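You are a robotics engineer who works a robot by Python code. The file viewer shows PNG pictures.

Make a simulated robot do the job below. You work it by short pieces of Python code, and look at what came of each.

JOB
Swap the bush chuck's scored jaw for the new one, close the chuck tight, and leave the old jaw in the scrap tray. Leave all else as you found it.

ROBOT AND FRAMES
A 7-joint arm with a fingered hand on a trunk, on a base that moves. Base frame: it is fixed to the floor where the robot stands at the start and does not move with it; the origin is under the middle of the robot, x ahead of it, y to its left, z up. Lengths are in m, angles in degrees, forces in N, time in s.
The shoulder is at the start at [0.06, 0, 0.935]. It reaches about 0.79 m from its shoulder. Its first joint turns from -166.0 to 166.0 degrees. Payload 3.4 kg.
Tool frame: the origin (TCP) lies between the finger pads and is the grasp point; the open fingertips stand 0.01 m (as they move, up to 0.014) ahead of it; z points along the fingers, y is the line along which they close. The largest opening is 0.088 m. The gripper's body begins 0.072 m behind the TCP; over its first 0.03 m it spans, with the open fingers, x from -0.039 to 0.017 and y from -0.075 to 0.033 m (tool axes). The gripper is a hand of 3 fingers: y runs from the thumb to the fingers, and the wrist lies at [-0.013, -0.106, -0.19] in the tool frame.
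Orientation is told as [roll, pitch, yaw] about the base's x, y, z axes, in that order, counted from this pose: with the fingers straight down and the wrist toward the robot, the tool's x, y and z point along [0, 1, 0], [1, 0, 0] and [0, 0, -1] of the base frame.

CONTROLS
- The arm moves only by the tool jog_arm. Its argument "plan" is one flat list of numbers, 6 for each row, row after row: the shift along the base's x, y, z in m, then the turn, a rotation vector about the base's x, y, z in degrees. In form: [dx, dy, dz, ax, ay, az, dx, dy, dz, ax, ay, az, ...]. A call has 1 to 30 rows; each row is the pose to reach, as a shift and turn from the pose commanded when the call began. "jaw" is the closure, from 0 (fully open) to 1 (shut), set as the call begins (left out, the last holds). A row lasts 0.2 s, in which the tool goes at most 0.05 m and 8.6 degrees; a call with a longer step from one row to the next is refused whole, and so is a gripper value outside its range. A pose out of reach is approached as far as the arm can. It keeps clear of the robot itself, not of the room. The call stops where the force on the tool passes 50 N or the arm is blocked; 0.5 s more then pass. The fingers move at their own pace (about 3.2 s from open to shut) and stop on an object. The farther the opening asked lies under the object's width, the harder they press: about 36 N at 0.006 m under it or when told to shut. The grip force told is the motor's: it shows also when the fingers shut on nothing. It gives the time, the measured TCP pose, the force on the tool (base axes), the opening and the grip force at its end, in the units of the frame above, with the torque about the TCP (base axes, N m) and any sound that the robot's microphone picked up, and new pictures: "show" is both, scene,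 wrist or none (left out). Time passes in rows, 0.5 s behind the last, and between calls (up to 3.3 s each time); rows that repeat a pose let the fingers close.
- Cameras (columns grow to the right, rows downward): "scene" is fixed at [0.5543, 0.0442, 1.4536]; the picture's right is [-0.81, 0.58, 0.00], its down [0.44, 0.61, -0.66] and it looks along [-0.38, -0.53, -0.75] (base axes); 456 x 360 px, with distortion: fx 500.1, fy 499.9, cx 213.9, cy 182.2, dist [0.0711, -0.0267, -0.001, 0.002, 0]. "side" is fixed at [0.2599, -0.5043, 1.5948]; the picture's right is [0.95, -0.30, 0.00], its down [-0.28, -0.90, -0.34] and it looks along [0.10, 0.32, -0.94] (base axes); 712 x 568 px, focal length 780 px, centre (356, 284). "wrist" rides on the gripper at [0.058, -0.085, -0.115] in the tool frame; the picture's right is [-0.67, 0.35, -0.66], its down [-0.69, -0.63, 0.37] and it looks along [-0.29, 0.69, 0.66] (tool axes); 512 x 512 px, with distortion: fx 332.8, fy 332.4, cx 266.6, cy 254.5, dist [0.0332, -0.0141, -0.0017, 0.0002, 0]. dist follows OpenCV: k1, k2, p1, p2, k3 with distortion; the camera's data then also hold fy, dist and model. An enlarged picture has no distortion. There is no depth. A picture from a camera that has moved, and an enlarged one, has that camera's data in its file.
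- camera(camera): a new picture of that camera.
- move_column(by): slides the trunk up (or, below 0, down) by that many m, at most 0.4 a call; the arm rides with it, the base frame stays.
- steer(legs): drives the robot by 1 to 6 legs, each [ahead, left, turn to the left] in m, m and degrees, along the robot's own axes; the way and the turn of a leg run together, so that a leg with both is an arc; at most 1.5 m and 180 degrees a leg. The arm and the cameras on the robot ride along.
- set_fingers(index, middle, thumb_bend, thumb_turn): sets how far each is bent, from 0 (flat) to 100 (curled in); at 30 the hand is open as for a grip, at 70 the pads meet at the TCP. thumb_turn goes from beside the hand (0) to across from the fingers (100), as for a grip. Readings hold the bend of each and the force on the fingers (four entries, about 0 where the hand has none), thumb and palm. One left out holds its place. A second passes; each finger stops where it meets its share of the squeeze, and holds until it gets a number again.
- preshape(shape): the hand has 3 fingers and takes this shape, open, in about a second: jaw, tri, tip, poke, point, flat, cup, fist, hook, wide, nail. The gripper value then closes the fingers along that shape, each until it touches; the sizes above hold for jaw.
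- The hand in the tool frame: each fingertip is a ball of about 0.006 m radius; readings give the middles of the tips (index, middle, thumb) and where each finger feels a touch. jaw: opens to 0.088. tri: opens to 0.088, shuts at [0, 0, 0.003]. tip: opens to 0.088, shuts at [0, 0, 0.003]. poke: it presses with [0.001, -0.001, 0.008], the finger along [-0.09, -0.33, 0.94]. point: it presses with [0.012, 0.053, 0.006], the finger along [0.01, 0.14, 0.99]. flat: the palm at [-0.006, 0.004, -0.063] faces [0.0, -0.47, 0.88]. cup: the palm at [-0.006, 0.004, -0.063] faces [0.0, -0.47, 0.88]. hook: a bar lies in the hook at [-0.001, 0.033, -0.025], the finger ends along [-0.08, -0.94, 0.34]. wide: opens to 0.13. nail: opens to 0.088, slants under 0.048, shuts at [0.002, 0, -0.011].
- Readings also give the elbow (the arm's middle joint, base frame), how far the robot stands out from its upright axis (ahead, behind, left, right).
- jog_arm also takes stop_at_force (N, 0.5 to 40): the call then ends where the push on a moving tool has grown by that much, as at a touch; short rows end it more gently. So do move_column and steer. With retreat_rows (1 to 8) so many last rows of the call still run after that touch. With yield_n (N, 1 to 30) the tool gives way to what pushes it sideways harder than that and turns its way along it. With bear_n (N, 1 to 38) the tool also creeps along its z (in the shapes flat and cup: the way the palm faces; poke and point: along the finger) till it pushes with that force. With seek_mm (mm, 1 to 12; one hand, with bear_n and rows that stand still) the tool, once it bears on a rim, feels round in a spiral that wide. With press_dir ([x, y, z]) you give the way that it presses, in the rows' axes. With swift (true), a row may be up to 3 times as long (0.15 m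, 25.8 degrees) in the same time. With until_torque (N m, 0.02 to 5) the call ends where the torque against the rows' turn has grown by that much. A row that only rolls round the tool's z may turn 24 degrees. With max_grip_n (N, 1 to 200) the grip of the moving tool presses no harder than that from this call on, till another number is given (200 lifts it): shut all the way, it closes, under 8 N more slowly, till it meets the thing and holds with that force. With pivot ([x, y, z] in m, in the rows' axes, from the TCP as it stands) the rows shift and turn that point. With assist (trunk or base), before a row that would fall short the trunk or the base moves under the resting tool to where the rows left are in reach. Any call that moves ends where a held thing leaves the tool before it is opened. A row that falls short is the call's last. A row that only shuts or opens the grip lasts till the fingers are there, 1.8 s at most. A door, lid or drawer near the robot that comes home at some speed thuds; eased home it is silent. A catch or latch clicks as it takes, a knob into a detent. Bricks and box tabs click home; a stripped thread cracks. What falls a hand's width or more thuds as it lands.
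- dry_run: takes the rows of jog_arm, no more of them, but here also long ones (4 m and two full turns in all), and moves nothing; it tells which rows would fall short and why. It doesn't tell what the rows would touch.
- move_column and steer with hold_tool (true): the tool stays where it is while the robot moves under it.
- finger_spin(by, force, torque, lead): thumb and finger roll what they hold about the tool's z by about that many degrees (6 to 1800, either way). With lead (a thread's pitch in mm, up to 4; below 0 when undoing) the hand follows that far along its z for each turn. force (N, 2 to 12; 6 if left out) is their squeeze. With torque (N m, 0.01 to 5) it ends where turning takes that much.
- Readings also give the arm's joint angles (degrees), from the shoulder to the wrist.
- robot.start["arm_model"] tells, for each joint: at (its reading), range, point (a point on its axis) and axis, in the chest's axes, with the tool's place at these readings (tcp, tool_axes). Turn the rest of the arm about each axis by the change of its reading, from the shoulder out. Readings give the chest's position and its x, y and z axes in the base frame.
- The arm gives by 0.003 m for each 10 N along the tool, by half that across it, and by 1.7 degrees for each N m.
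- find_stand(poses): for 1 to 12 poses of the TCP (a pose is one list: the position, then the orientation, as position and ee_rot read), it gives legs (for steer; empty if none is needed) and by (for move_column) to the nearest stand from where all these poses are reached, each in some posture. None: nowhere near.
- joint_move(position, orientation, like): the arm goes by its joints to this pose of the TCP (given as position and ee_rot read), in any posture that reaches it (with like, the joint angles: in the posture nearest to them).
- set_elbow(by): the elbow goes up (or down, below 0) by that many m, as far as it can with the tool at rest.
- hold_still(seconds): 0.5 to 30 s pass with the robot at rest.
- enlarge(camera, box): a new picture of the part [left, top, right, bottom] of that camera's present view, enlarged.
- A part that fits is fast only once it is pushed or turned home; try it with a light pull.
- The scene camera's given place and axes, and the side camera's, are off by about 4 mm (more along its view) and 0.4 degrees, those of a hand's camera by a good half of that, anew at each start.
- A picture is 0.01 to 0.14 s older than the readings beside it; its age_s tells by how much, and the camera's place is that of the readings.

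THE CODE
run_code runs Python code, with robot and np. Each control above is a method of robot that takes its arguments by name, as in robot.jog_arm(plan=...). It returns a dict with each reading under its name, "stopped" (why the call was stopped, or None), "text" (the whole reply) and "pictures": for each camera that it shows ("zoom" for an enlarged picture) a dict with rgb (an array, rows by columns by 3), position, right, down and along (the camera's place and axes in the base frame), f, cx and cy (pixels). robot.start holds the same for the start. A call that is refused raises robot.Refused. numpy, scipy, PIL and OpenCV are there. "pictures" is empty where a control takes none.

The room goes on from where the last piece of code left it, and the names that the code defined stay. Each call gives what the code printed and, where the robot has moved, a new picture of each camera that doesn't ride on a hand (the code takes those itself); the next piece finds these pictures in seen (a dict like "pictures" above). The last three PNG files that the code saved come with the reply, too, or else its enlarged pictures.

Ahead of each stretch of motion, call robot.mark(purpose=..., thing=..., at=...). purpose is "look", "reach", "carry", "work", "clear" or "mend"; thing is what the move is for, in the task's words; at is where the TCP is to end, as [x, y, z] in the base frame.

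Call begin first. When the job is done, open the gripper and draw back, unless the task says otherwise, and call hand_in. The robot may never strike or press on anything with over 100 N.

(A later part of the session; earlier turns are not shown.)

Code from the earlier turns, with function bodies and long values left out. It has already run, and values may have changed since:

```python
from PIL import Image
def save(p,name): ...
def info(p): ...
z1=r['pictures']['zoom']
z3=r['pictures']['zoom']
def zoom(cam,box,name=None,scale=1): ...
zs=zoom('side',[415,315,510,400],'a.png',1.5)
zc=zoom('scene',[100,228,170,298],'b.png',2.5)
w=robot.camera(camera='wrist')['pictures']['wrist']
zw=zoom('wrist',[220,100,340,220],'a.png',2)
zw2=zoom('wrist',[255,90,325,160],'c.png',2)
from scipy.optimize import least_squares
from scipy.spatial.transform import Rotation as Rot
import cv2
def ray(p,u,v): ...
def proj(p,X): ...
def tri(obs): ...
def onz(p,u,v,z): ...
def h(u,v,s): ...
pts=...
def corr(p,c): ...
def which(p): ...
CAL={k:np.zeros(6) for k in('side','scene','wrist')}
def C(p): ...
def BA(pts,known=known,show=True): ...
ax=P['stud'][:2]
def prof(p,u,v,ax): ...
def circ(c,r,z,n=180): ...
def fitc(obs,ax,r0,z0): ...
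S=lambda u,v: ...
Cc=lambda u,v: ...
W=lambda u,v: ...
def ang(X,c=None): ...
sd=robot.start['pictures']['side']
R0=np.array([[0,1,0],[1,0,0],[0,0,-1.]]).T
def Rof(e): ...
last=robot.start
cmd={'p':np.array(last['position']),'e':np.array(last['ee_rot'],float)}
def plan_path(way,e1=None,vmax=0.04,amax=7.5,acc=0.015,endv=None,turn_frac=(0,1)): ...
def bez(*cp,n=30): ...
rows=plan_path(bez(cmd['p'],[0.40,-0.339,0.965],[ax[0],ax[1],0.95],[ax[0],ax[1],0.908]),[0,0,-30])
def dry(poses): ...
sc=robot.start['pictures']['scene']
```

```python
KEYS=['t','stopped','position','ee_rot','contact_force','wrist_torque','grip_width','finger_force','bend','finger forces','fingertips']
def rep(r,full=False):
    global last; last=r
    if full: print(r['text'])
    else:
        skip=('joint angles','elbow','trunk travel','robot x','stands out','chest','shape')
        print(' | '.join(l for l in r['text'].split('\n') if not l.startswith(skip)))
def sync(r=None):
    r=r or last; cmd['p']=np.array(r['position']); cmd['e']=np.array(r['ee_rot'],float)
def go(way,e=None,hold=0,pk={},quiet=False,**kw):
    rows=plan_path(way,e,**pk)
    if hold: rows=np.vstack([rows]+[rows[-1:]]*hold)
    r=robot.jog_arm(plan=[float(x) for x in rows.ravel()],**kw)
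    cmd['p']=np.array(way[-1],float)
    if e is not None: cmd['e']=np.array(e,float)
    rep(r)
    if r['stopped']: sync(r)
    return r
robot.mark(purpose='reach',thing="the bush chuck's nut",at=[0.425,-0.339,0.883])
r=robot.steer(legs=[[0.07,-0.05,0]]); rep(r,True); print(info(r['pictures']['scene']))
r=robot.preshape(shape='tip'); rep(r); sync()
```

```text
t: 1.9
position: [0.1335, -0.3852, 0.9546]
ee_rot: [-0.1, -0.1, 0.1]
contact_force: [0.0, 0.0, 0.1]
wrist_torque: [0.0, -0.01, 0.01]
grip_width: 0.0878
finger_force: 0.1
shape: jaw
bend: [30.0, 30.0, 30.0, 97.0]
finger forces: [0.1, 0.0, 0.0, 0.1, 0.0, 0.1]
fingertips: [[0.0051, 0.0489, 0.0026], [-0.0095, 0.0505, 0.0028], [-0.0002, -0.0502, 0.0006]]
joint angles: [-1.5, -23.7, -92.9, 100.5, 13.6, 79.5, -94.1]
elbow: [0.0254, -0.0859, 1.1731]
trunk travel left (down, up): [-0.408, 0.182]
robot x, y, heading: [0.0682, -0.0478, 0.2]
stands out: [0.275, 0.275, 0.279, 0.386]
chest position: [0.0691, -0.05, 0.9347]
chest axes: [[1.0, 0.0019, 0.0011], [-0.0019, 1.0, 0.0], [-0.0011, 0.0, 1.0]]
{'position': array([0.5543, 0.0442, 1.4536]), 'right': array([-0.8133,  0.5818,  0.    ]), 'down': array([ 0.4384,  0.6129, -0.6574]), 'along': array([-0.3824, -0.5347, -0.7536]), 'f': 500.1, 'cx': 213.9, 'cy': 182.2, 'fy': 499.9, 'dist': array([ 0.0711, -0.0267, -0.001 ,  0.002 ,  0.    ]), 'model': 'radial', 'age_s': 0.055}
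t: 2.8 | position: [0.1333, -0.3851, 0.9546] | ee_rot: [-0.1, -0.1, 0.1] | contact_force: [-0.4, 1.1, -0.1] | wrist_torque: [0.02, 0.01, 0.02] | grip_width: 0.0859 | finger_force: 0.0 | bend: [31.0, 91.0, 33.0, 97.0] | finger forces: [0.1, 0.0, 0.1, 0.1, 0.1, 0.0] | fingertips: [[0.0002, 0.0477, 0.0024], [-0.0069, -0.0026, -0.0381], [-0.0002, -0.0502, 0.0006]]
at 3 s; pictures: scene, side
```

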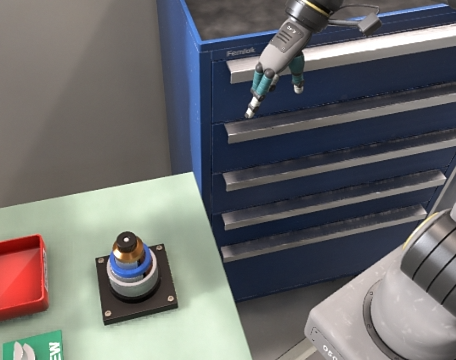

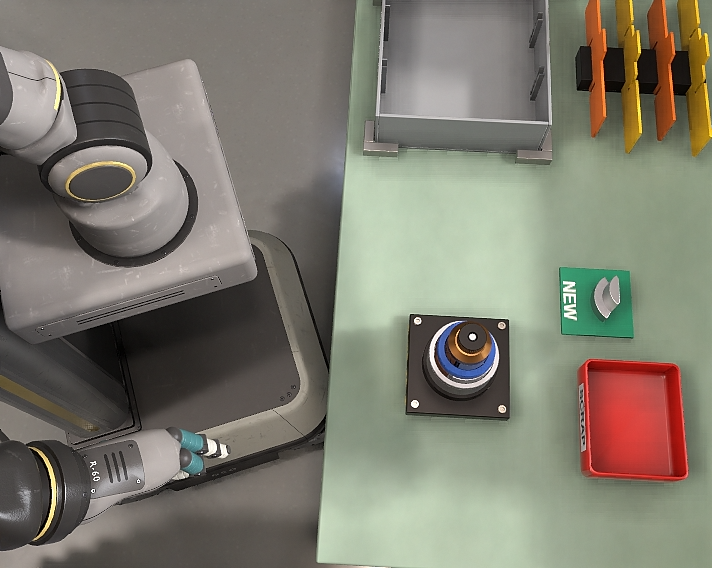

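```python
def zat(cam,X,half,name=None,scale=1):
    p=robot.camera(camera=cam)['pictures'][cam]
    u,v=proj(C(p),np.array(X,float))[0]; d=np.linalg.norm(np.array(X)-p['position']); s=half/d*p['f']
    H,W_=p['rgb'].shape[:2]
    box=[int(max(0,u-s)),int(max(0,v-s)),int(min(W_,u+s)),int(min(H,v+s))]
    return zoom(cam,box,name,scale)
wB=zat('wrist',[*ax,0.82],0.10,'a.png',2)
YAW=-21
r=go(bez(cmd['p'],[0.36,-0.35,0.965],[*ax,0.95],[*ax,0.902]),[0,0,YAW],jaw=0.5)
wC=zat('wrist',[*ax,0.85],0.09,'b.png',2)
sC=zat('scene',[*ax,0.89],0.045,'c.png',2.5)
dC=zat('side',[*ax,0.89],0.045)
stC=last
```

```text
t: 6.2 | position: [0.429, -0.3403, 0.9041] | ee_rot: [0.2, 0.2, -21.2] | contact_force: [-0.6, 0.2, -0.5] | wrist_torque: [0.0, 0.02, 0.01] | grip_width: 0.043 | finger_force: 0.1 | bend: [50.0, 93.0, 51.0, 100.0] | finger forces: [0.1, 0.0, 0.0, 0.0, 0.0, 0.0] | fingertips: [[-0.0006, 0.0284, 0.0048], [-0.0078, -0.0031, -0.0401], [0.0005, -0.0275, 0.0029]] | joints allow a turn about the tool's z of: [10.0, -120.0]
at 6 s; pictures: scene, side, a.png, b.png, c.png
```

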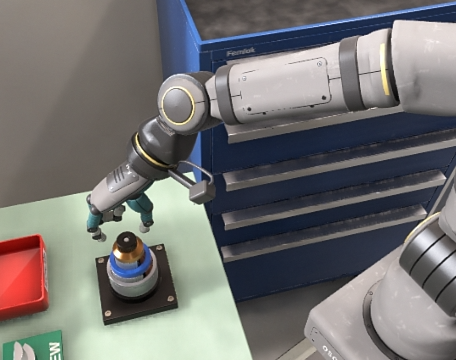

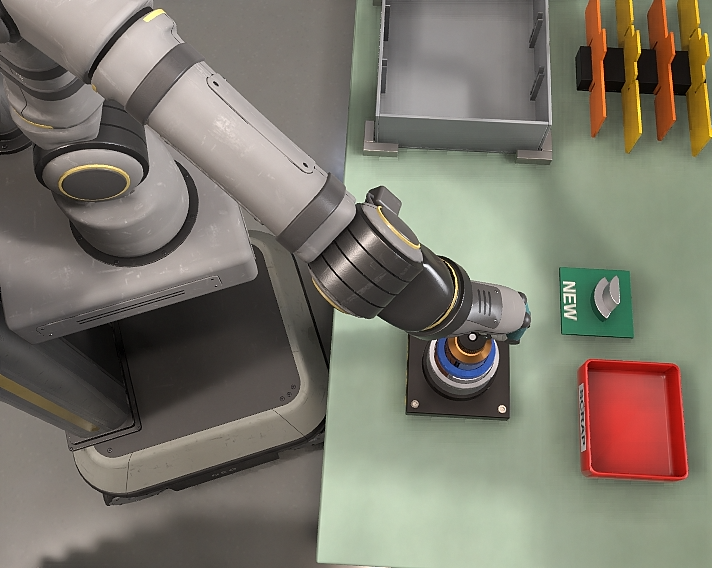

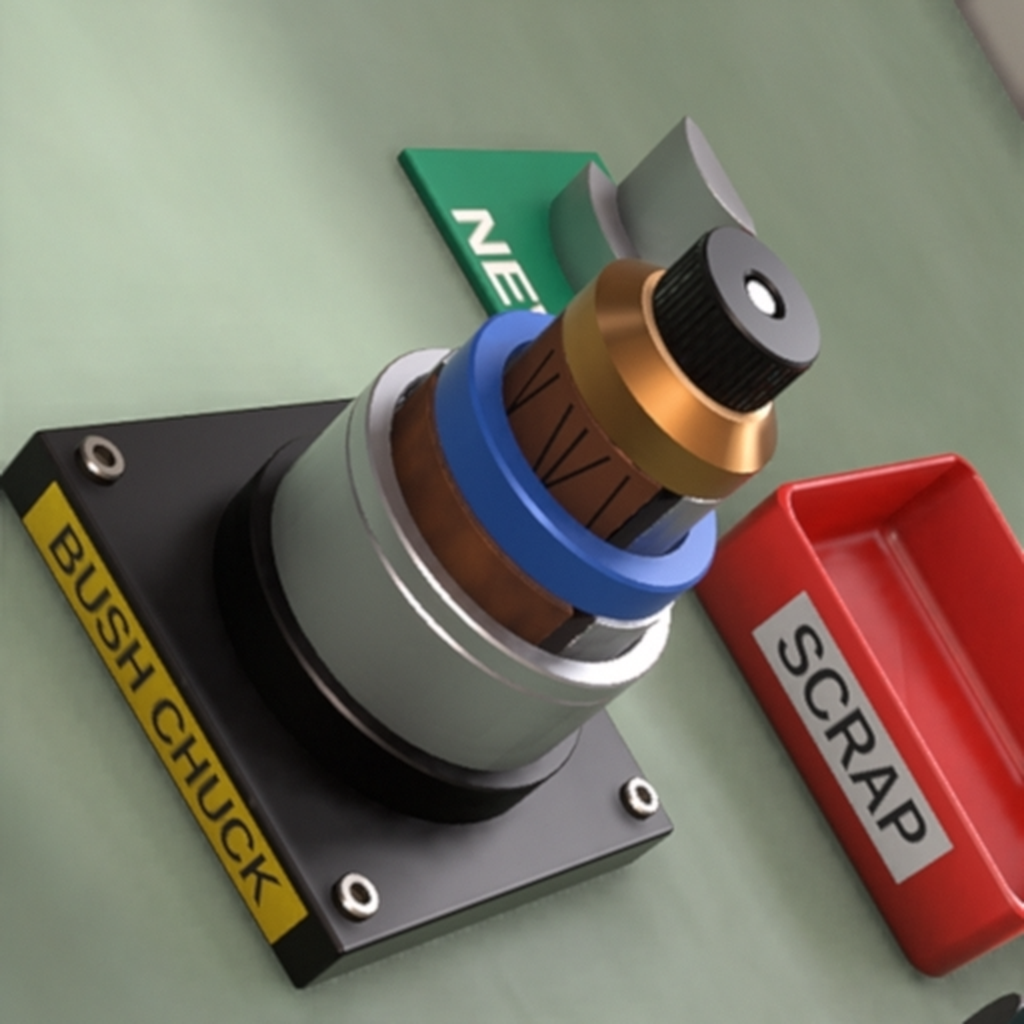

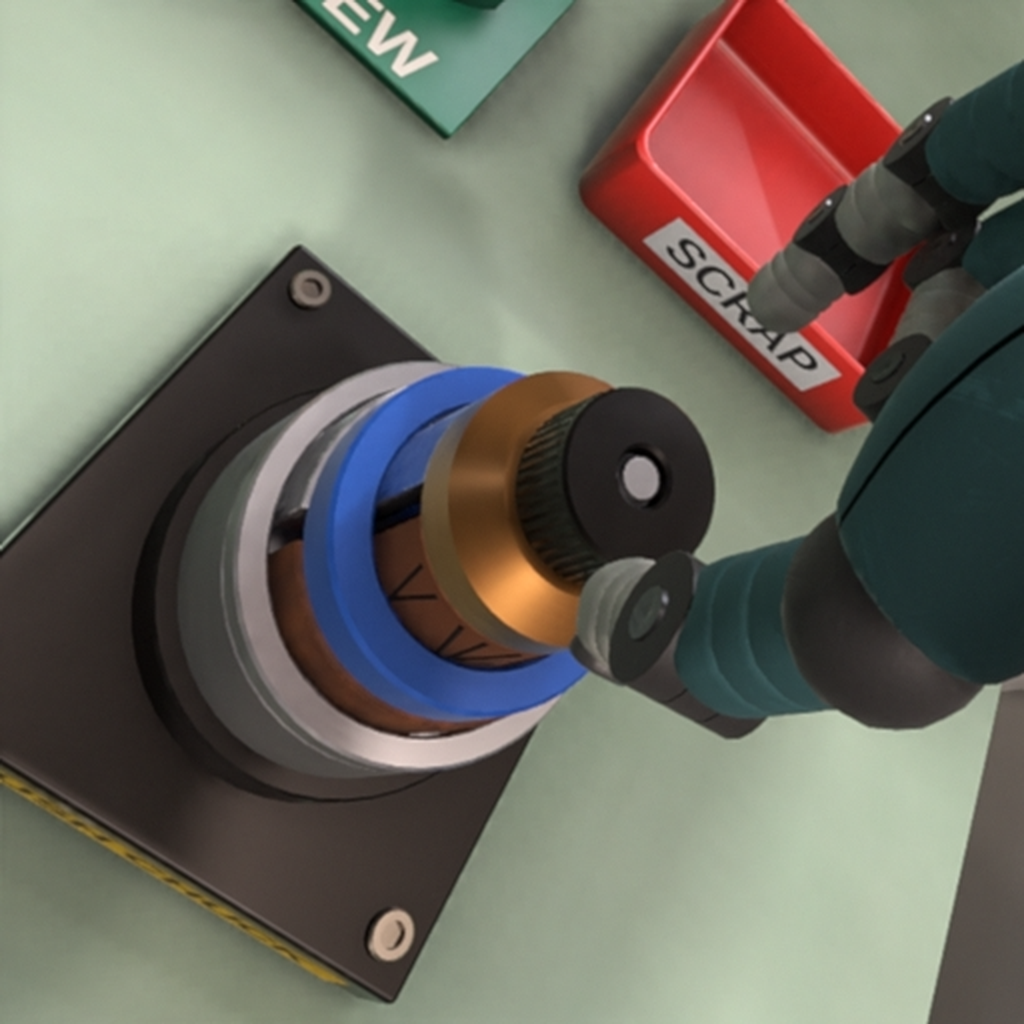

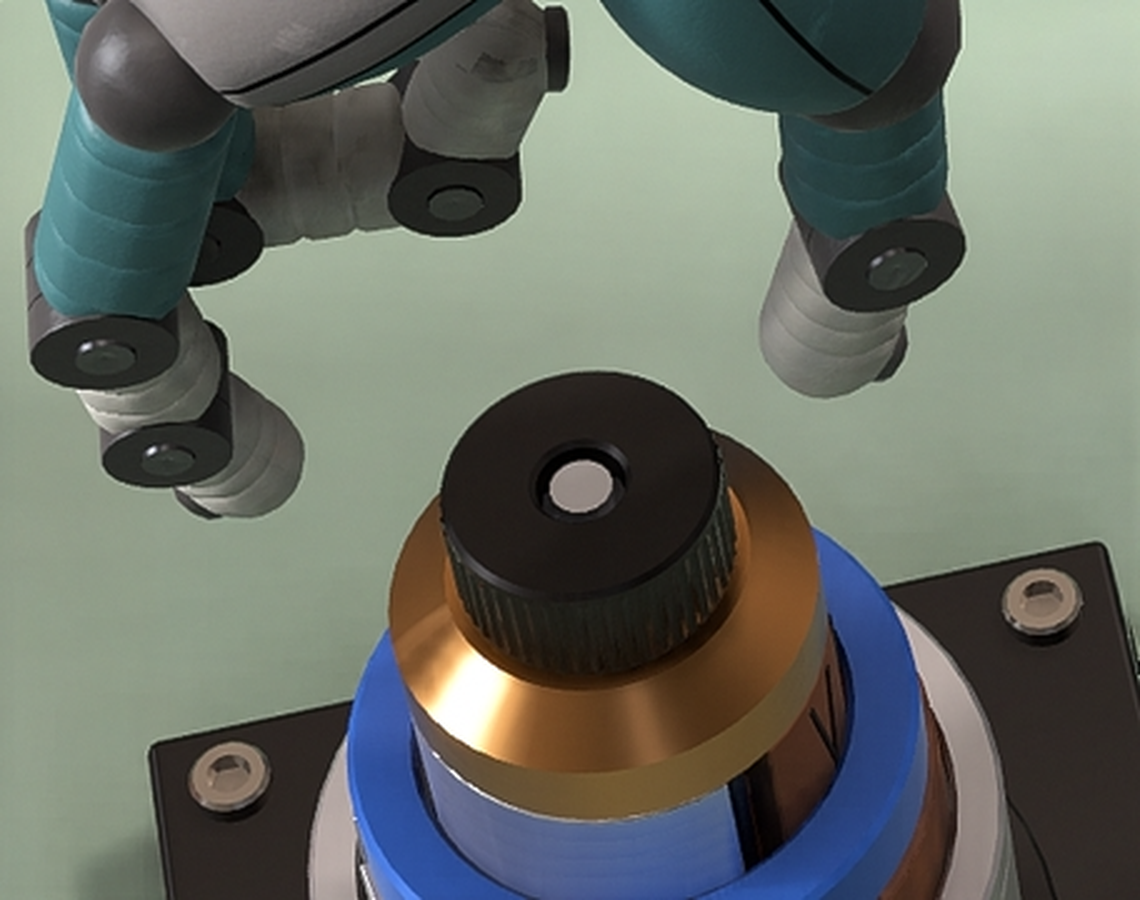

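```python
rr=robot.camera(camera='wrist'); print(rr.keys()); print(rr['text']); print(info(wC))
# camera mount from the start
Rt=Rof(robot.start['ee_rot']); Rc=np.stack([w['right'],w['down'],w['along']],1)
Mrot=Rt.T@Rc; Mpos=Rt.T@(w['position']-np.array(robot.start['position'])); print(Mrot.T,Mpos)
def toolpose(p):
    Rc=np.stack([p['right'],p['down'],p['along']],1); Rt=Rc@np.linalg.inv(Mrot)
    return p['position']-Rt@Mpos, Rot.from_matrix(Rt@R0.T).as_euler('xyz',degrees=True)
print(toolpose(wB),toolpose(wC),toolpose(rr['pictures']['wrist']))
print(stC['text'])
```

```text
dict_keys(['stopped', 'text', 'taken', 'pictures'])
taken
{'position': array([ 0.3692, -0.2557,  1.019 ]), 'right': array([ 0.0844, -0.7535,  0.652 ]), 'down': array([-0.8354, -0.4102, -0.366 ]), 'along': array([ 0.5433, -0.5137, -0.6641]), 'f': 564.2, 'cx': 384.5, 'cy': 107.6, 'age_s': 0.053}
[[-0.6713  0.3483 -0.6542]
 [-0.6843 -0.6302  0.3667]
 [-0.2846  0.6938  0.6615]] [ 0.0594 -0.0845 -0.116 ]
(array([ 0.1322, -0.3869,  0.9537]), array([-0.2029, -0.1686,  0.1787])) (array([ 0.4264, -0.3412,  0.9027]), array([  0.1008,   0.1715, -21.1217])) (array([ 0.4264, -0.3412,  0.9027]), array([  0.1008,   0.1715, -21.1217]))
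t: 6.2
position: [0.429, -0.3403, 0.9041]
ee_rot: [0.2, 0.2, -21.2]
contact_force: [-0.6, 0.2, -0.5]
wrist_torque: [0.0, 0.02, 0.01]
grip_width: 0.043
finger_force: 0.1
shape: tip
bend: [50.0, 93.0, 51.0, 100.0]
finger forces: [0.1, 0.0, 0.0, 0.0, 0.0, 0.0]
fingertips: [[-0.0006, 0.0284, 0.0048], [-0.0078, -0.0031, -0.0401], [0.0005, -0.0275, 0.0029]]
joint angles: [5.9, -0.2, -47.8, 115.3, 31.9, 37.2, -53.3]
elbow: [0.1491, -0.0745, 1.1972]
joints allow a turn about the tool's z of: [10.0, -120.0]
trunk travel left (down, up): [-0.408, 0.182]
robot x, y, heading: [0.0681, -0.0478, 0.2]
stands out: [0.403, 0.275, 0.279, 0.326]
chest position: [0.0696, -0.0497, 0.9347]
chest axes: [[1.0, 0.0018, 0.0006], [-0.0018, 1.0, -0.0001], [-0.0006, 0.0001, 1.0]]
at 6 s; pictures: none, as the robot has not moved
```

```python
Mpos=np.array([0.058,-0.085,-0.115])
Ms=[Rof(e).T@np.stack([p['right'],p['down'],p['along']],1) for e,p in[(robot.start['ee_rot'],w),([-0.1,-0.1,0.1],wB),(stC['ee_rot'],wC)]]
Mrot=Rot.from_matrix(Ms).mean().as_matrix(); print(Mrot.T)
pts['stud']+=[(wB,*h(761,297,2)),(wC,*h(640.5,478,2))]
pts['sNL']+=[(wB,*h(103,457,2))]
pts['sNR']+=[(wB,*h(358,895,2)),(wC,*h(392,934,2))]
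pts['sFR']+=[(wB,*h(642,796,2))]
pts['sFL']+=[(wC,*h(311.5,288.5,2))]
pts['jTL']+=[(wB,*h(687,116,2))]
pts['jSL']+=[(wB,*h(591,161,2))]
pts['gNL']+=[(wB,*h(406,150,2))]
def BA2(pts,tipobs):
    names=list(pts); X0=np.concatenate([tri(pts[k])[0] for k in names]); n=len(names)
    cams=['side','scene','wrist']
    key=lambda p:tuple(np.round(p['position'],4))
    wk=sorted({key(p) for k in names for p,_,_ in pts[k] if which(p)=='wrist'})
    def unpack(x):
        cal={c:x[6*i:6*i+6] for i,c in enumerate(cams)}
        nz={k:x[18+3*n+6*j:24+3*n+6*j] for j,k in enumerate(wk)}
        return cal,nz
    def cam(p,cal,nz):
        return corr(corr(p,nz[key(p)]),cal['wrist']) if which(p)=='wrist' else corr(p,cal[which(p)])
    def f(x):
        cal,nz=unpack(x); r=[]
        for c in cams:
            s=0.55 if c=='wrist' else 1
            r+=list(cal[c]/(s*np.array([.0025,.0025,.004,.0045,.0045,.0045])))
        for k in wk: r+=list(nz[k]/np.array([.0007]*3+[.0015]*3))
        for i,k in enumerate(names):
            X=x[18+3*i:21+3*i]
            for p,u,v in pts[k]:
                q=cam(p,cal,nz); dd=np.linalg.norm(X-q['position'])
                r+=list((proj(q,X)[0]-[u,v])/p['f']*dd/0.00025)
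        for pw,T,p,u,v in tipobs:
            tp,te=toolpose(corr(pw,nz[key(pw)])); X=tp+Rof(te)@np.array(T)
            q=cam(p,cal,nz); dd=np.linalg.norm(X-q['position'])
            r+=list((proj(q,X)[0]-[u,v])/p['f']*dd/0.0005)
        ss=[x[18+3*names.index(k):21+3*names.index(k)] for k in('sNL','sNR','sFR','sFL')]; ss=np.array(ss)
        r+=list((ss[:,2]-ss[:,2].mean())/0.0001)
        r+=list((ss[:,:2].mean(0)-x[18:20])/0.0002)
        return np.array(r)
    s=least_squares(f,np.concatenate([np.zeros(18),X0,np.zeros(6*len(wk))]),x_scale=0.001)
    cal,nz=unpack(s.x); CAL.update(cal)
    sd_=np.sqrt(np.diag(np.linalg.inv(s.jac.T@s.jac)))
    P={k:s.x[18+3*i:21+3*i] for i,k in enumerate(names)}
    print('cost',s.cost,CAL,nz); print('tip res',s.fun[-6-2*len(tipobs):-6]*0.5)
    for i,k in enumerate(names): print(k,P[k],sd_[18+3*i:21+3*i])
    return P,nz
ft=stC['fingertips']
tipobs=[(wC,ft[0],wC,*h(780,298,2)),(wC,ft[0],sC,*h(242,456,2.5)),(wC,ft[2],sC,*h(823,334,2.5))]
P,nz=BA2(pts,tipobs)
print(toolpose(wC),toolpose(corr(wC,nz[tuple(np.round(wC['position'],4))])))
```

```text
[[-0.6703  0.3486 -0.6552]
 [-0.6853 -0.6295  0.3662]
 [-0.2848  0.6945  0.6608]]
cost 7.961024753865074 {'side': array([-0.0004, -0.0014, -0.0005,  0.0009, -0.0014,  0.0025]), 'scene': array([-0.0015,  0.0013,  0.0021, -0.0052,  0.0033, -0.0028]), 'wrist': array([-0.0012, -0.0002,  0.0006, -0.0005, -0.0013,  0.0017])} {(np.float64(-0.0229), np.float64(-0.2759), np.float64(1.0705)): array([ 0.0003,  0.0009,  0.0002, -0.0009,  0.0001, -0.0007]), (np.float64(0.0472), np.float64(-0.3274), np.float64(1.0692)): array([-0.0002, -0.0004, -0.0001,  0.0002, -0.0002,  0.0009]), (np.float64(0.3692), np.float64(-0.2557), np.float64(1.019)): array([-0.0001, -0.0004, -0.0003,  0.0003, -0.0002,  0.0003])}
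tip res [ 0.1499  0.1184 -0.2348  0.2145  0.1772  0.17  ]
stud [ 0.4254 -0.3399  0.8831] [0.0007 0.0007 0.0009]
sNL [ 0.3987 -0.2807  0.7775] [0.0007 0.0008 0.001 ]
sNR [ 0.3662 -0.3667  0.7775] [0.0007 0.0008 0.001 ]
sFR [ 0.4521 -0.3994  0.7775] [0.0008 0.0008 0.001 ]
sFL [ 0.4848 -0.3134  0.7775] [0.0008 0.0008 0.001 ]
jTL [ 0.6161 -0.304   0.8046] [0.0012 0.001  0.0013]
jTR [ 0.6044 -0.3348  0.8044] [0.0012 0.001  0.0013]
jSL [ 0.6145 -0.2953  0.7786] [0.0012 0.001  0.0013]
gNL [ 0.5776 -0.265   0.7625] [0.0012 0.001  0.0013]
gFL [ 0.6516 -0.293   0.7624] [0.0014 0.001  0.0014]
(array([ 0.4273, -0.34  ,  0.9035]), array([  0.168 ,   0.204 , -21.1739])) (array([ 0.4275, -0.3396,  0.9038]), array([  0.1943,   0.1927, -21.1707]))
at 6 s; pictures: none, as the robot has not moved
```

```python
ax=P['stud'][:2].copy()
def now():
    p=robot.camera(camera='wrist')['pictures']['wrist']; return toolpose(p)
cmd['p']=np.array([0.4273,-0.3398,0.9036]); cmd['e']=np.array([0.1,0.1,-21.1])
r=go([[*ax,0.8815]],[0,0,YAW],pk=dict(acc=0.008))
print(now())
zat('scene',[*ax,0.875],0.04,'a.png',2)
zat('wrist',[*ax,0.875],0.04,'b.png',1.5)
```

```text
t: 7.2 | position: [0.425, -0.3396, 0.8808] | ee_rot: [0.2, 0.2, -21.2] | contact_force: [-0.2, -0.7, 0.5] | wrist_torque: [0.01, 0.0, 0.01] | grip_width: 0.043 | finger_force: 0.2 | bend: [50.0, 93.0, 51.0, 100.0] | finger forces: [0.1, 0.0, 0.0, 0.0, 0.0, 0.0] | fingertips: [[-0.0006, 0.0284, 0.0048], [-0.0078, -0.0031, -0.0401], [0.0005, -0.0275, 0.0029]] | joints allow a turn about the tool's z of: [10.0, -140.0]
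(array([ 0.4245, -0.3398,  0.8803]), array([  0.1755,   0.1814, -21.2222]))
at 7 s; pictures: scene, side, a.png, b.png
```

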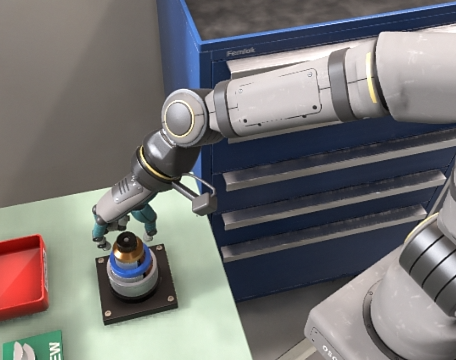

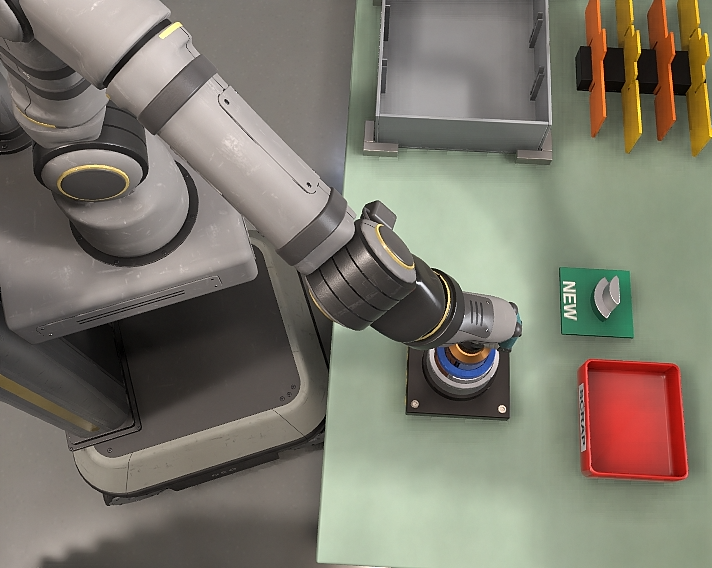

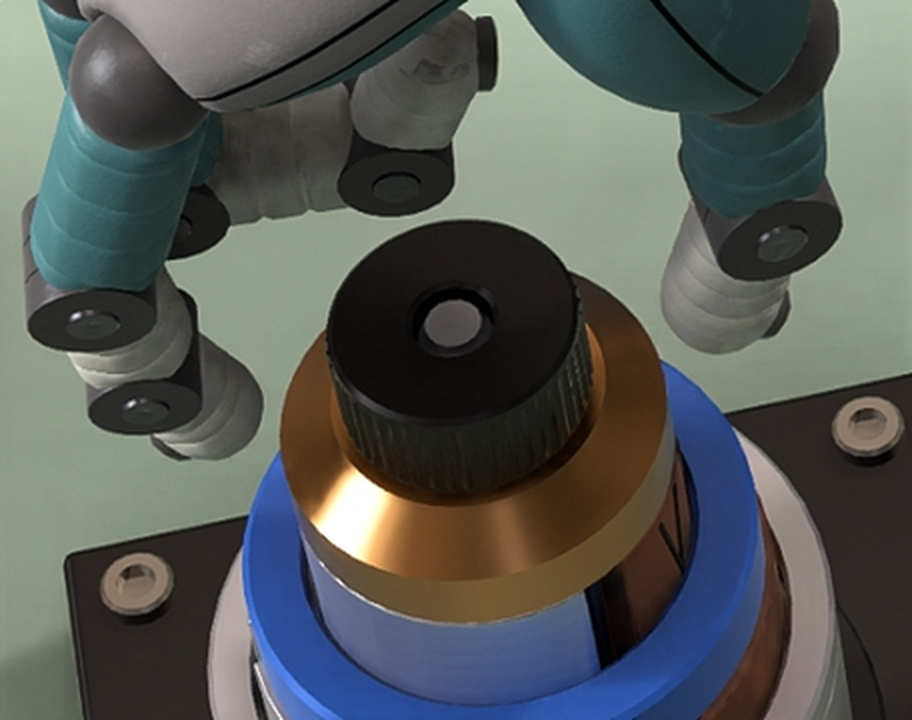

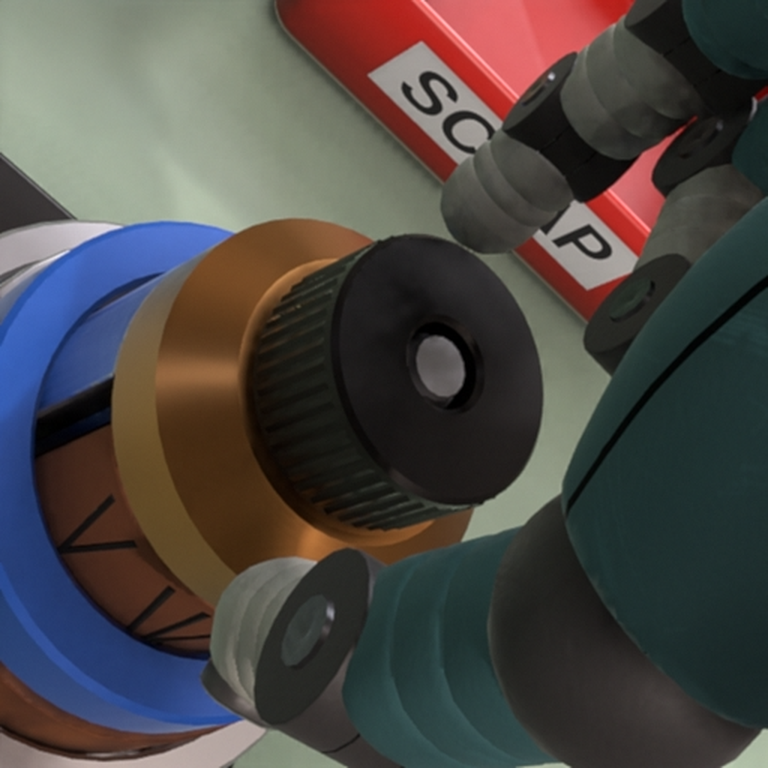

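```python
robot.mark(purpose='work',thing="the bush chuck's nut",at=[float(ax[0]),float(ax[1]),0.883])
r=robot.finger_spin(by=-360,force=10,torque=0.6,lead=-2); rep(r)
print(now())
s1=zat('scene',[*ax,0.875],0.04,'a.png',2)
w1=zat('wrist',[*ax,0.875],0.04,'b.png',1.5)
```

```text
t: 54.0 | position: [0.4254, -0.3398, 0.8834] | ee_rot: [-0.7, 0.1, 98.8] | contact_force: [1.2, -0.5, -1.0] | mean force: [0.24, 0.14, -0.34] | wrist_torque: [0.01, 0.02, -0.02] | grip_width: 0.028 | finger_force: 0.0 | bend: [56.0, 94.0, 56.0, 100.0] | finger forces: [0.0, 0.0, 0.1, 0.0, 0.1, 0.1] | fingertips: [[-0.0004, 0.0209, 0.0034], [-0.0078, -0.0031, -0.0401], [-0.0002, -0.0222, 0.0025]] | fingers rolled: -360.0 | strokes: 6
(array([ 0.4244, -0.338 ,  0.8819]), array([-0.6852,  0.0161, 98.6946]))
at 54 s; pictures: scene, side, a.png, b.png
```

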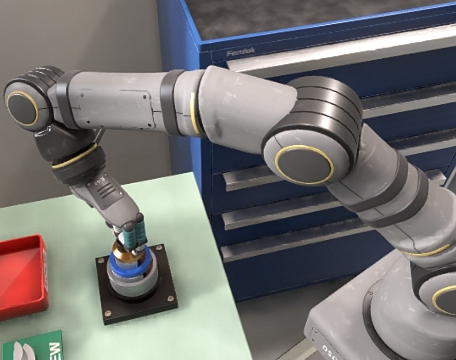

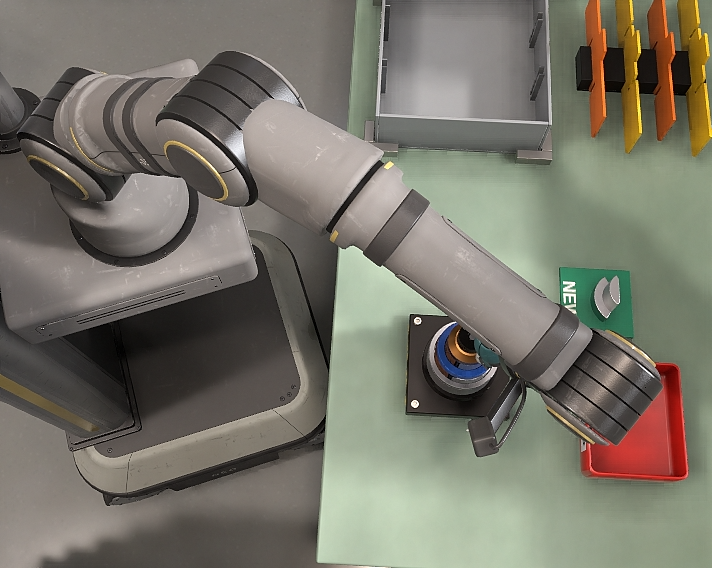

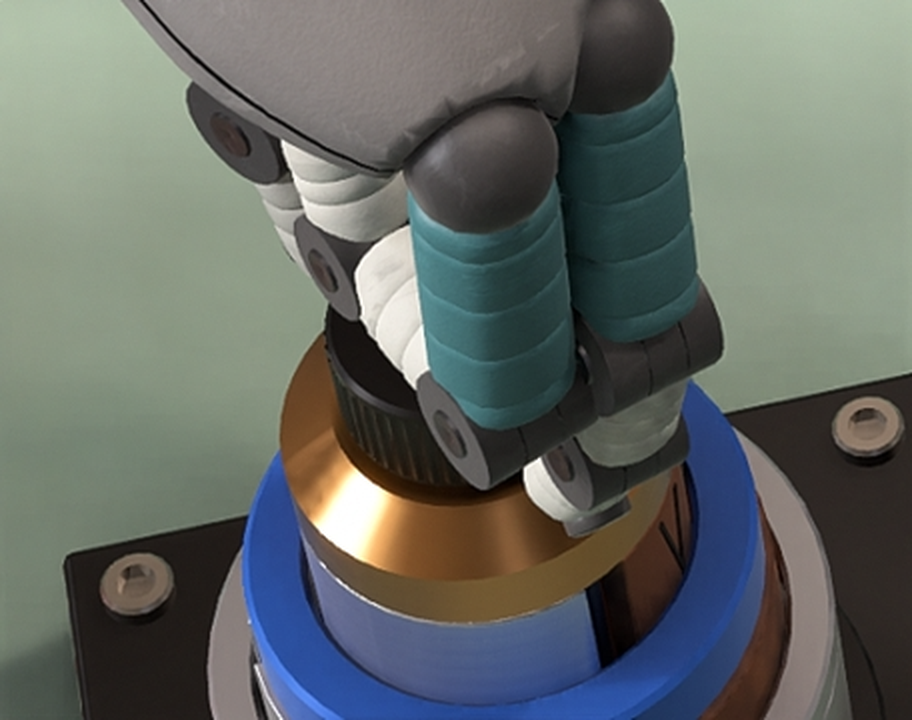

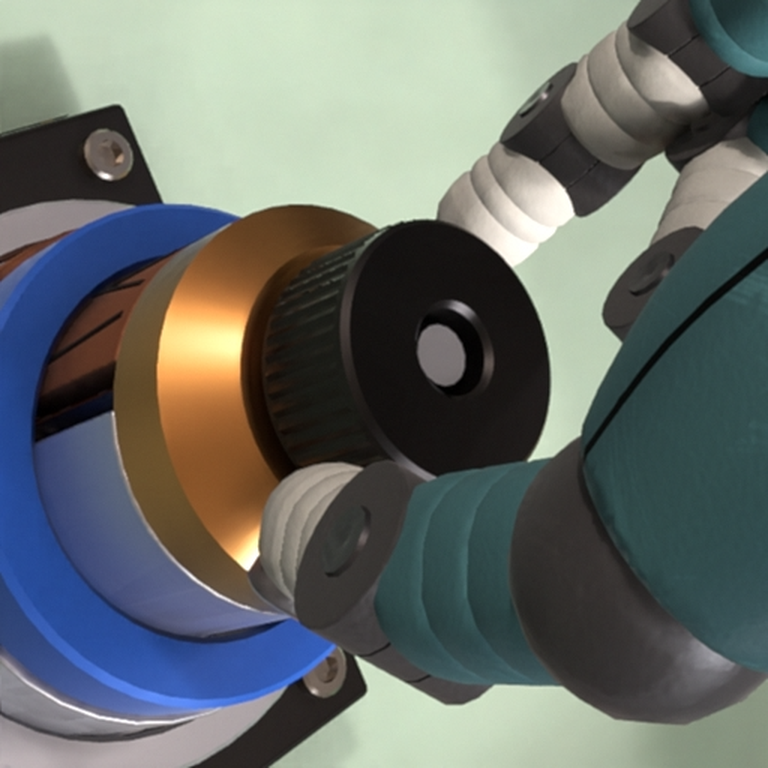

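```python
from scipy.ndimage import map_coordinates, gaussian_filter
def overlay(p,curves,name,scale=2,cal=True):
    im=cv2.resize(p['rgb'],None,fx=scale,fy=scale,interpolation=cv2.INTER_CUBIC)
    im=(255*(im/255.)**0.7).astype(np.uint8)
    q=C(p) if cal else p
    for X in curves:
        uv=(proj(q,X)+.5)*scale-.5
        for u,v in uv[::2] if len(uv)>20 else uv: cv2.circle(im,(int(round(u*16)),int(round(v*16))),16 if len(uv)>20 else 40,(0,255,0),-1,cv2.LINE_AA,4)
    Image.fromarray(im).save(name)
overlay(w1,[circ(ax,.003,.8831,40),circ(ax,.0135,.8846),circ(ax,.0213,.8648),circ(ax,.0223,.841)],'a.png')
overlay(s1,[circ(ax,.0135,.8846),circ(ax,.0135,.8710),circ(ax,.0213,.8648),circ(ax,.0223,.841)],'b.png',2.5)
print(r['text'])
```

```text
t: 54.0
position: [0.4254, -0.3398, 0.8834]
ee_rot: [-0.7, 0.1, 98.8]
contact_force: [1.2, -0.5, -1.0]
mean force: [0.24, 0.14, -0.34]
wrist_torque: [0.01, 0.02, -0.02]
grip_width: 0.028
finger_force: 0.0
shape: tip
bend: [56.0, 94.0, 56.0, 100.0]
finger forces: [0.0, 0.0, 0.1, 0.0, 0.1, 0.1]
fingertips: [[-0.0004, 0.0209, 0.0034], [-0.0078, -0.0031, -0.0401], [-0.0002, -0.0222, 0.0025]]
joint angles: [46.1, 41.4, -8.2, 61.7, 23.5, 109.8, -151.2]
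elbow: [0.2629, -0.1952, 1.1124]
trunk travel left (down, up): [-0.409, 0.181]
robot x, y, heading: [0.0681, -0.0478, 0.2]
stands out: [0.433, 0.275, 0.279, 0.454]
chest position: [0.0693, -0.0497, 0.9338]
chest axes: [[1.0, 0.0018, 0.0003], [-0.0018, 1.0, 0.0002], [-0.0003, -0.0002, 1.0]]
fingers rolled: -360.0
strokes: 6
at 54 s; pictures: a.png, b.png
```

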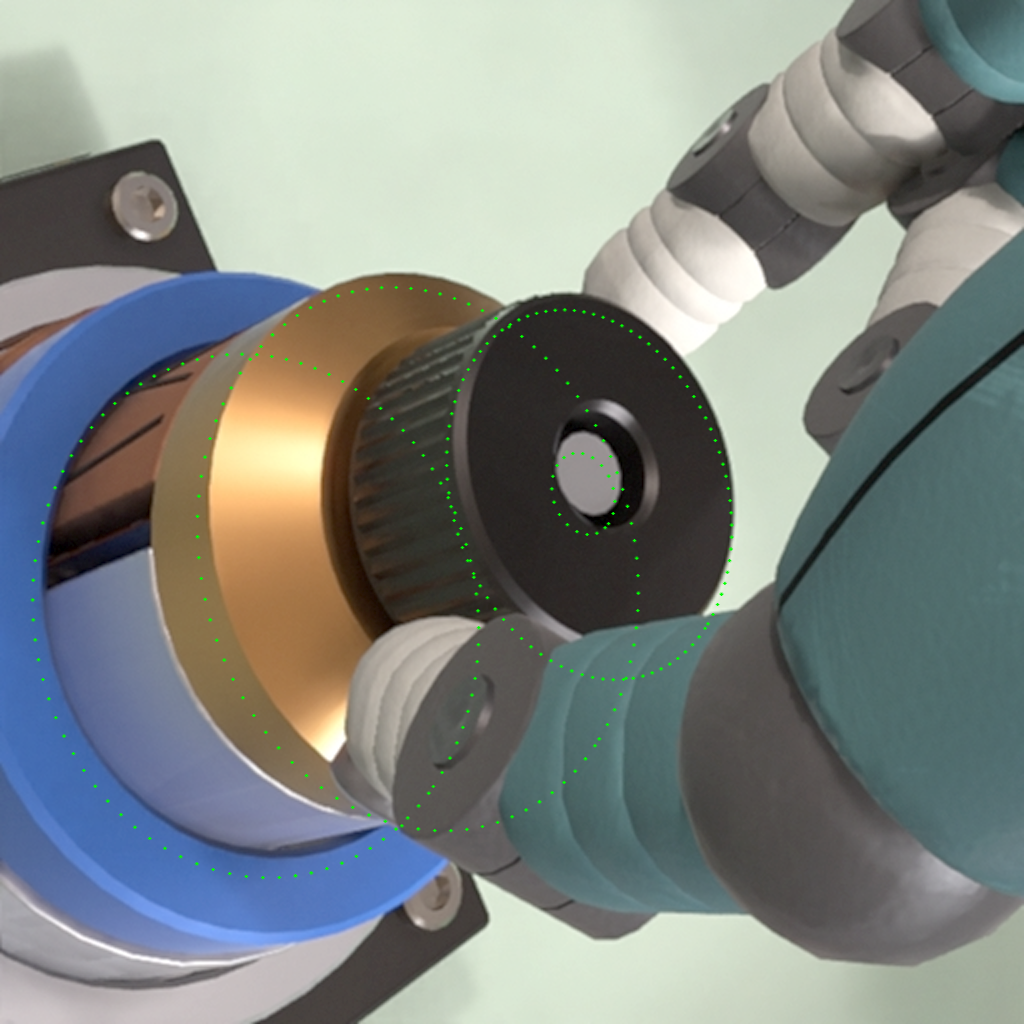

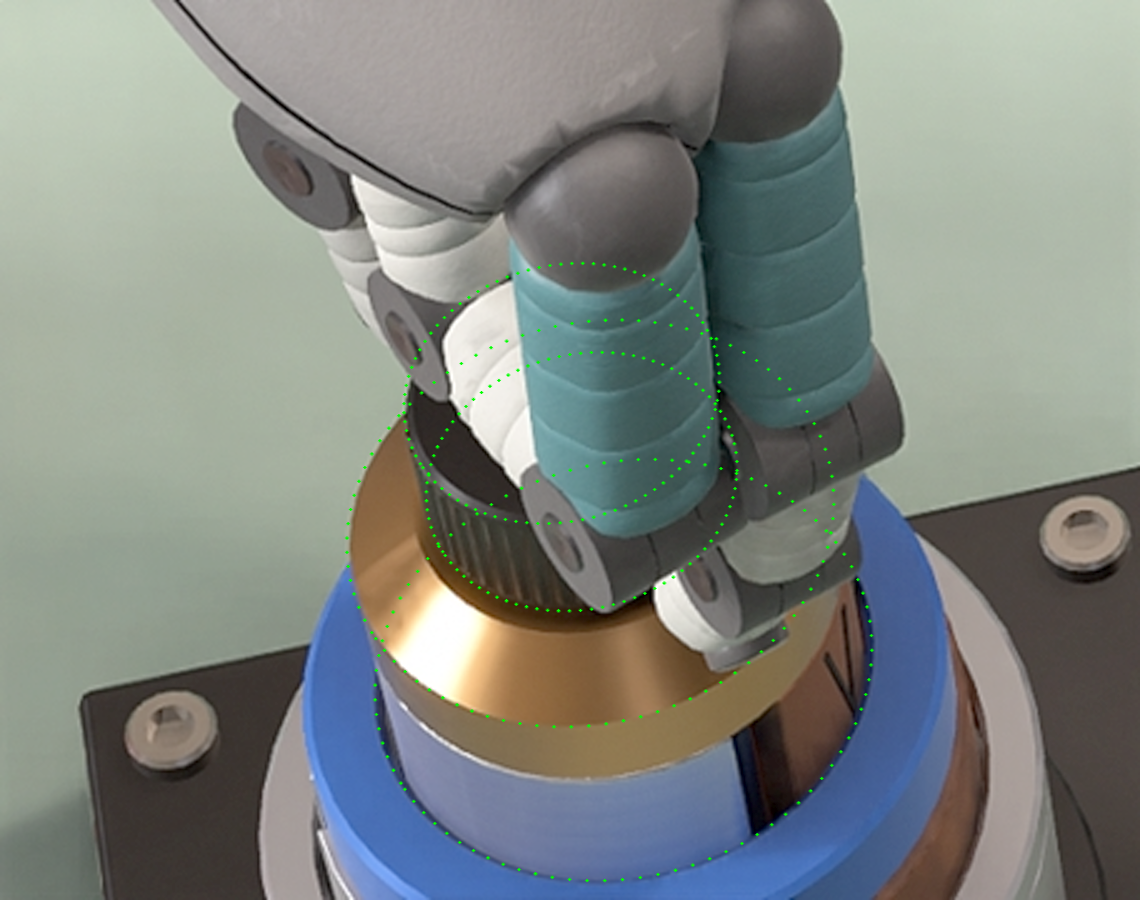

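```python
robot.mark(purpose='work',thing="the bush chuck's nut",at=[float(ax[0]),float(ax[1]),0.887])
r=robot.finger_spin(by=-900,force=6,lead=-1.5); rep(r)
print(now())
s1=zat('scene',[*ax,0.875],0.04,'a.png',2)
w1=zat('wrist',[*ax,0.875],0.04,'b.png',1.5)
```

```text
t: 120.4 | position: [0.4241, -0.3398, 0.8858] | ee_rot: [-0.6, -0.3, 109.2] | contact_force: [-0.9, -0.4, 0.6] | mean force: [0.36, -0.16, -0.2] | wrist_torque: [0.01, 0.0, -0.01] | grip_width: 0.0299 | finger_force: 0.0 | bend: [55.0, 93.0, 55.0, 100.0] | finger forces: [0.0, 0.1, 0.0, 0.1, 0.0, 0.2] | fingertips: [[-0.0004, 0.0209, 0.0034], [-0.0078, -0.0031, -0.0401], [-0.0002, -0.0222, 0.0025]] | fingers rolled: -550.0 | strokes: 7
(array([ 0.4239, -0.3403,  0.8854]), array([ -0.6631,  -0.2931, 109.1886]))
at 120 s; pictures: scene, side, a.png, b.png
```

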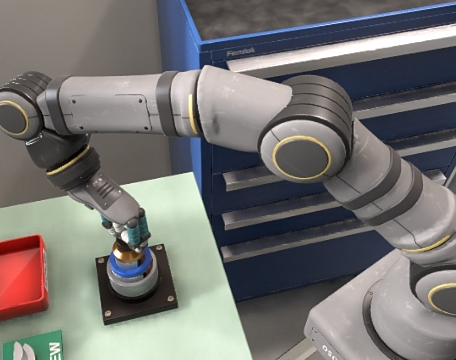

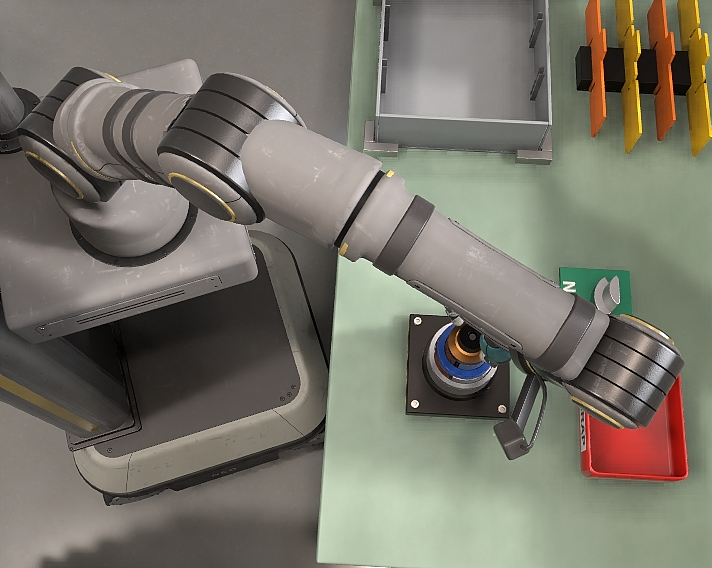

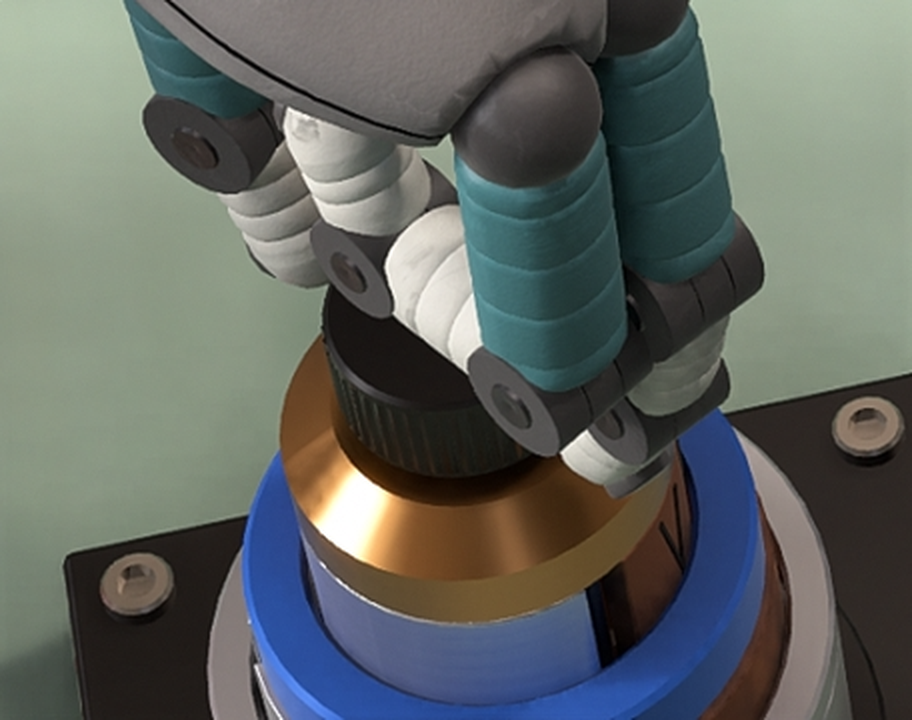

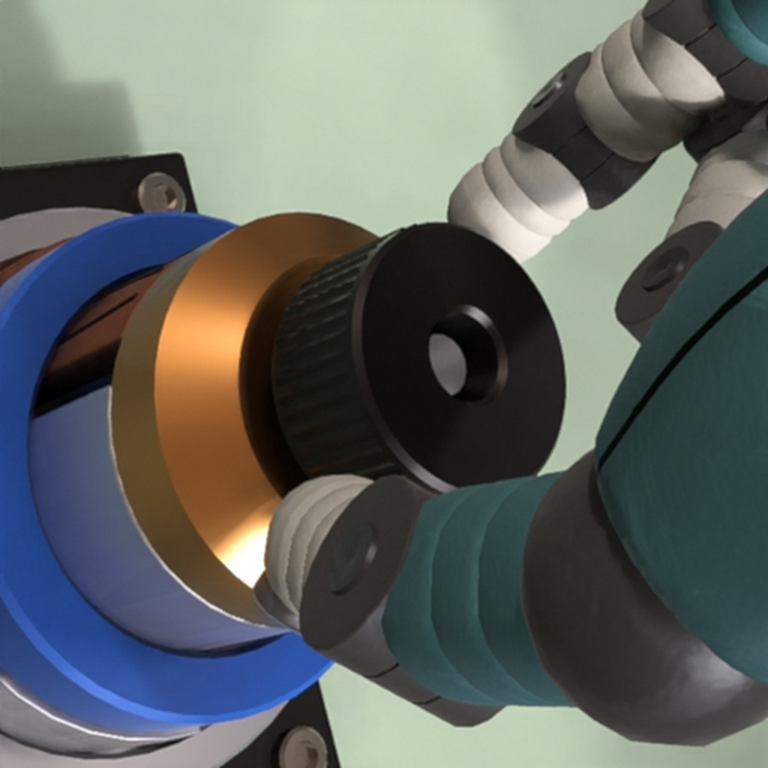

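```python
print(r['stopped'],[k for k in r])
robot.mark(purpose='work',thing="the bush chuck's nut",at=[float(ax[0]),float(ax[1]),0.889])
r=robot.finger_spin(by=-900,force=6,lead=-1.5); rep(r); print(r['stopped'])
print(now())
s1=zat('scene',[*ax,0.875],0.04,'a.png',2)
w1=zat('wrist',[*ax,0.875],0.04,'b.png',1.5)
```

```text
None ['stopped', 'text', 't', 'position', 'ee_rot', 'contact_force', 'mean force', 'wrist_torque', 'grip_width', 'finger_force', 'shape', 'bend', 'finger forces', 'fingertips', 'joint angles', 'elbow', 'trunk travel left (down, up)', 'robot x, y, heading', 'stands out', 'chest position', 'chest axes', 'fingers rolled', 'strokes', 'pictures']
t: 187.2 | position: [0.4243, -0.3394, 0.89] | ee_rot: [-0.7, -0.7, 98.6] | contact_force: [0.2, 0.2, 0.1] | mean force: [0.08, 0.03, 0.16] | wrist_torque: [0.03, 0.0, 0.01] | grip_width: 0.0298 | finger_force: 0.0 | bend: [54.0, 94.0, 57.0, 100.0] | finger forces: [0.0, 0.0, 0.1, 0.1, 0.0, 0.1] | fingertips: [[-0.0002, 0.0216, 0.0042], [-0.0078, -0.0031, -0.0401], [0.0006, -0.0232, 0.0033]] | fingers rolled: -470.0 | strokes: 8
None
(array([ 0.4245, -0.3405,  0.8899]), array([-0.9044, -0.5995, 98.6169]))
at 187 s; pictures: scene, side, a.png, b.png
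```

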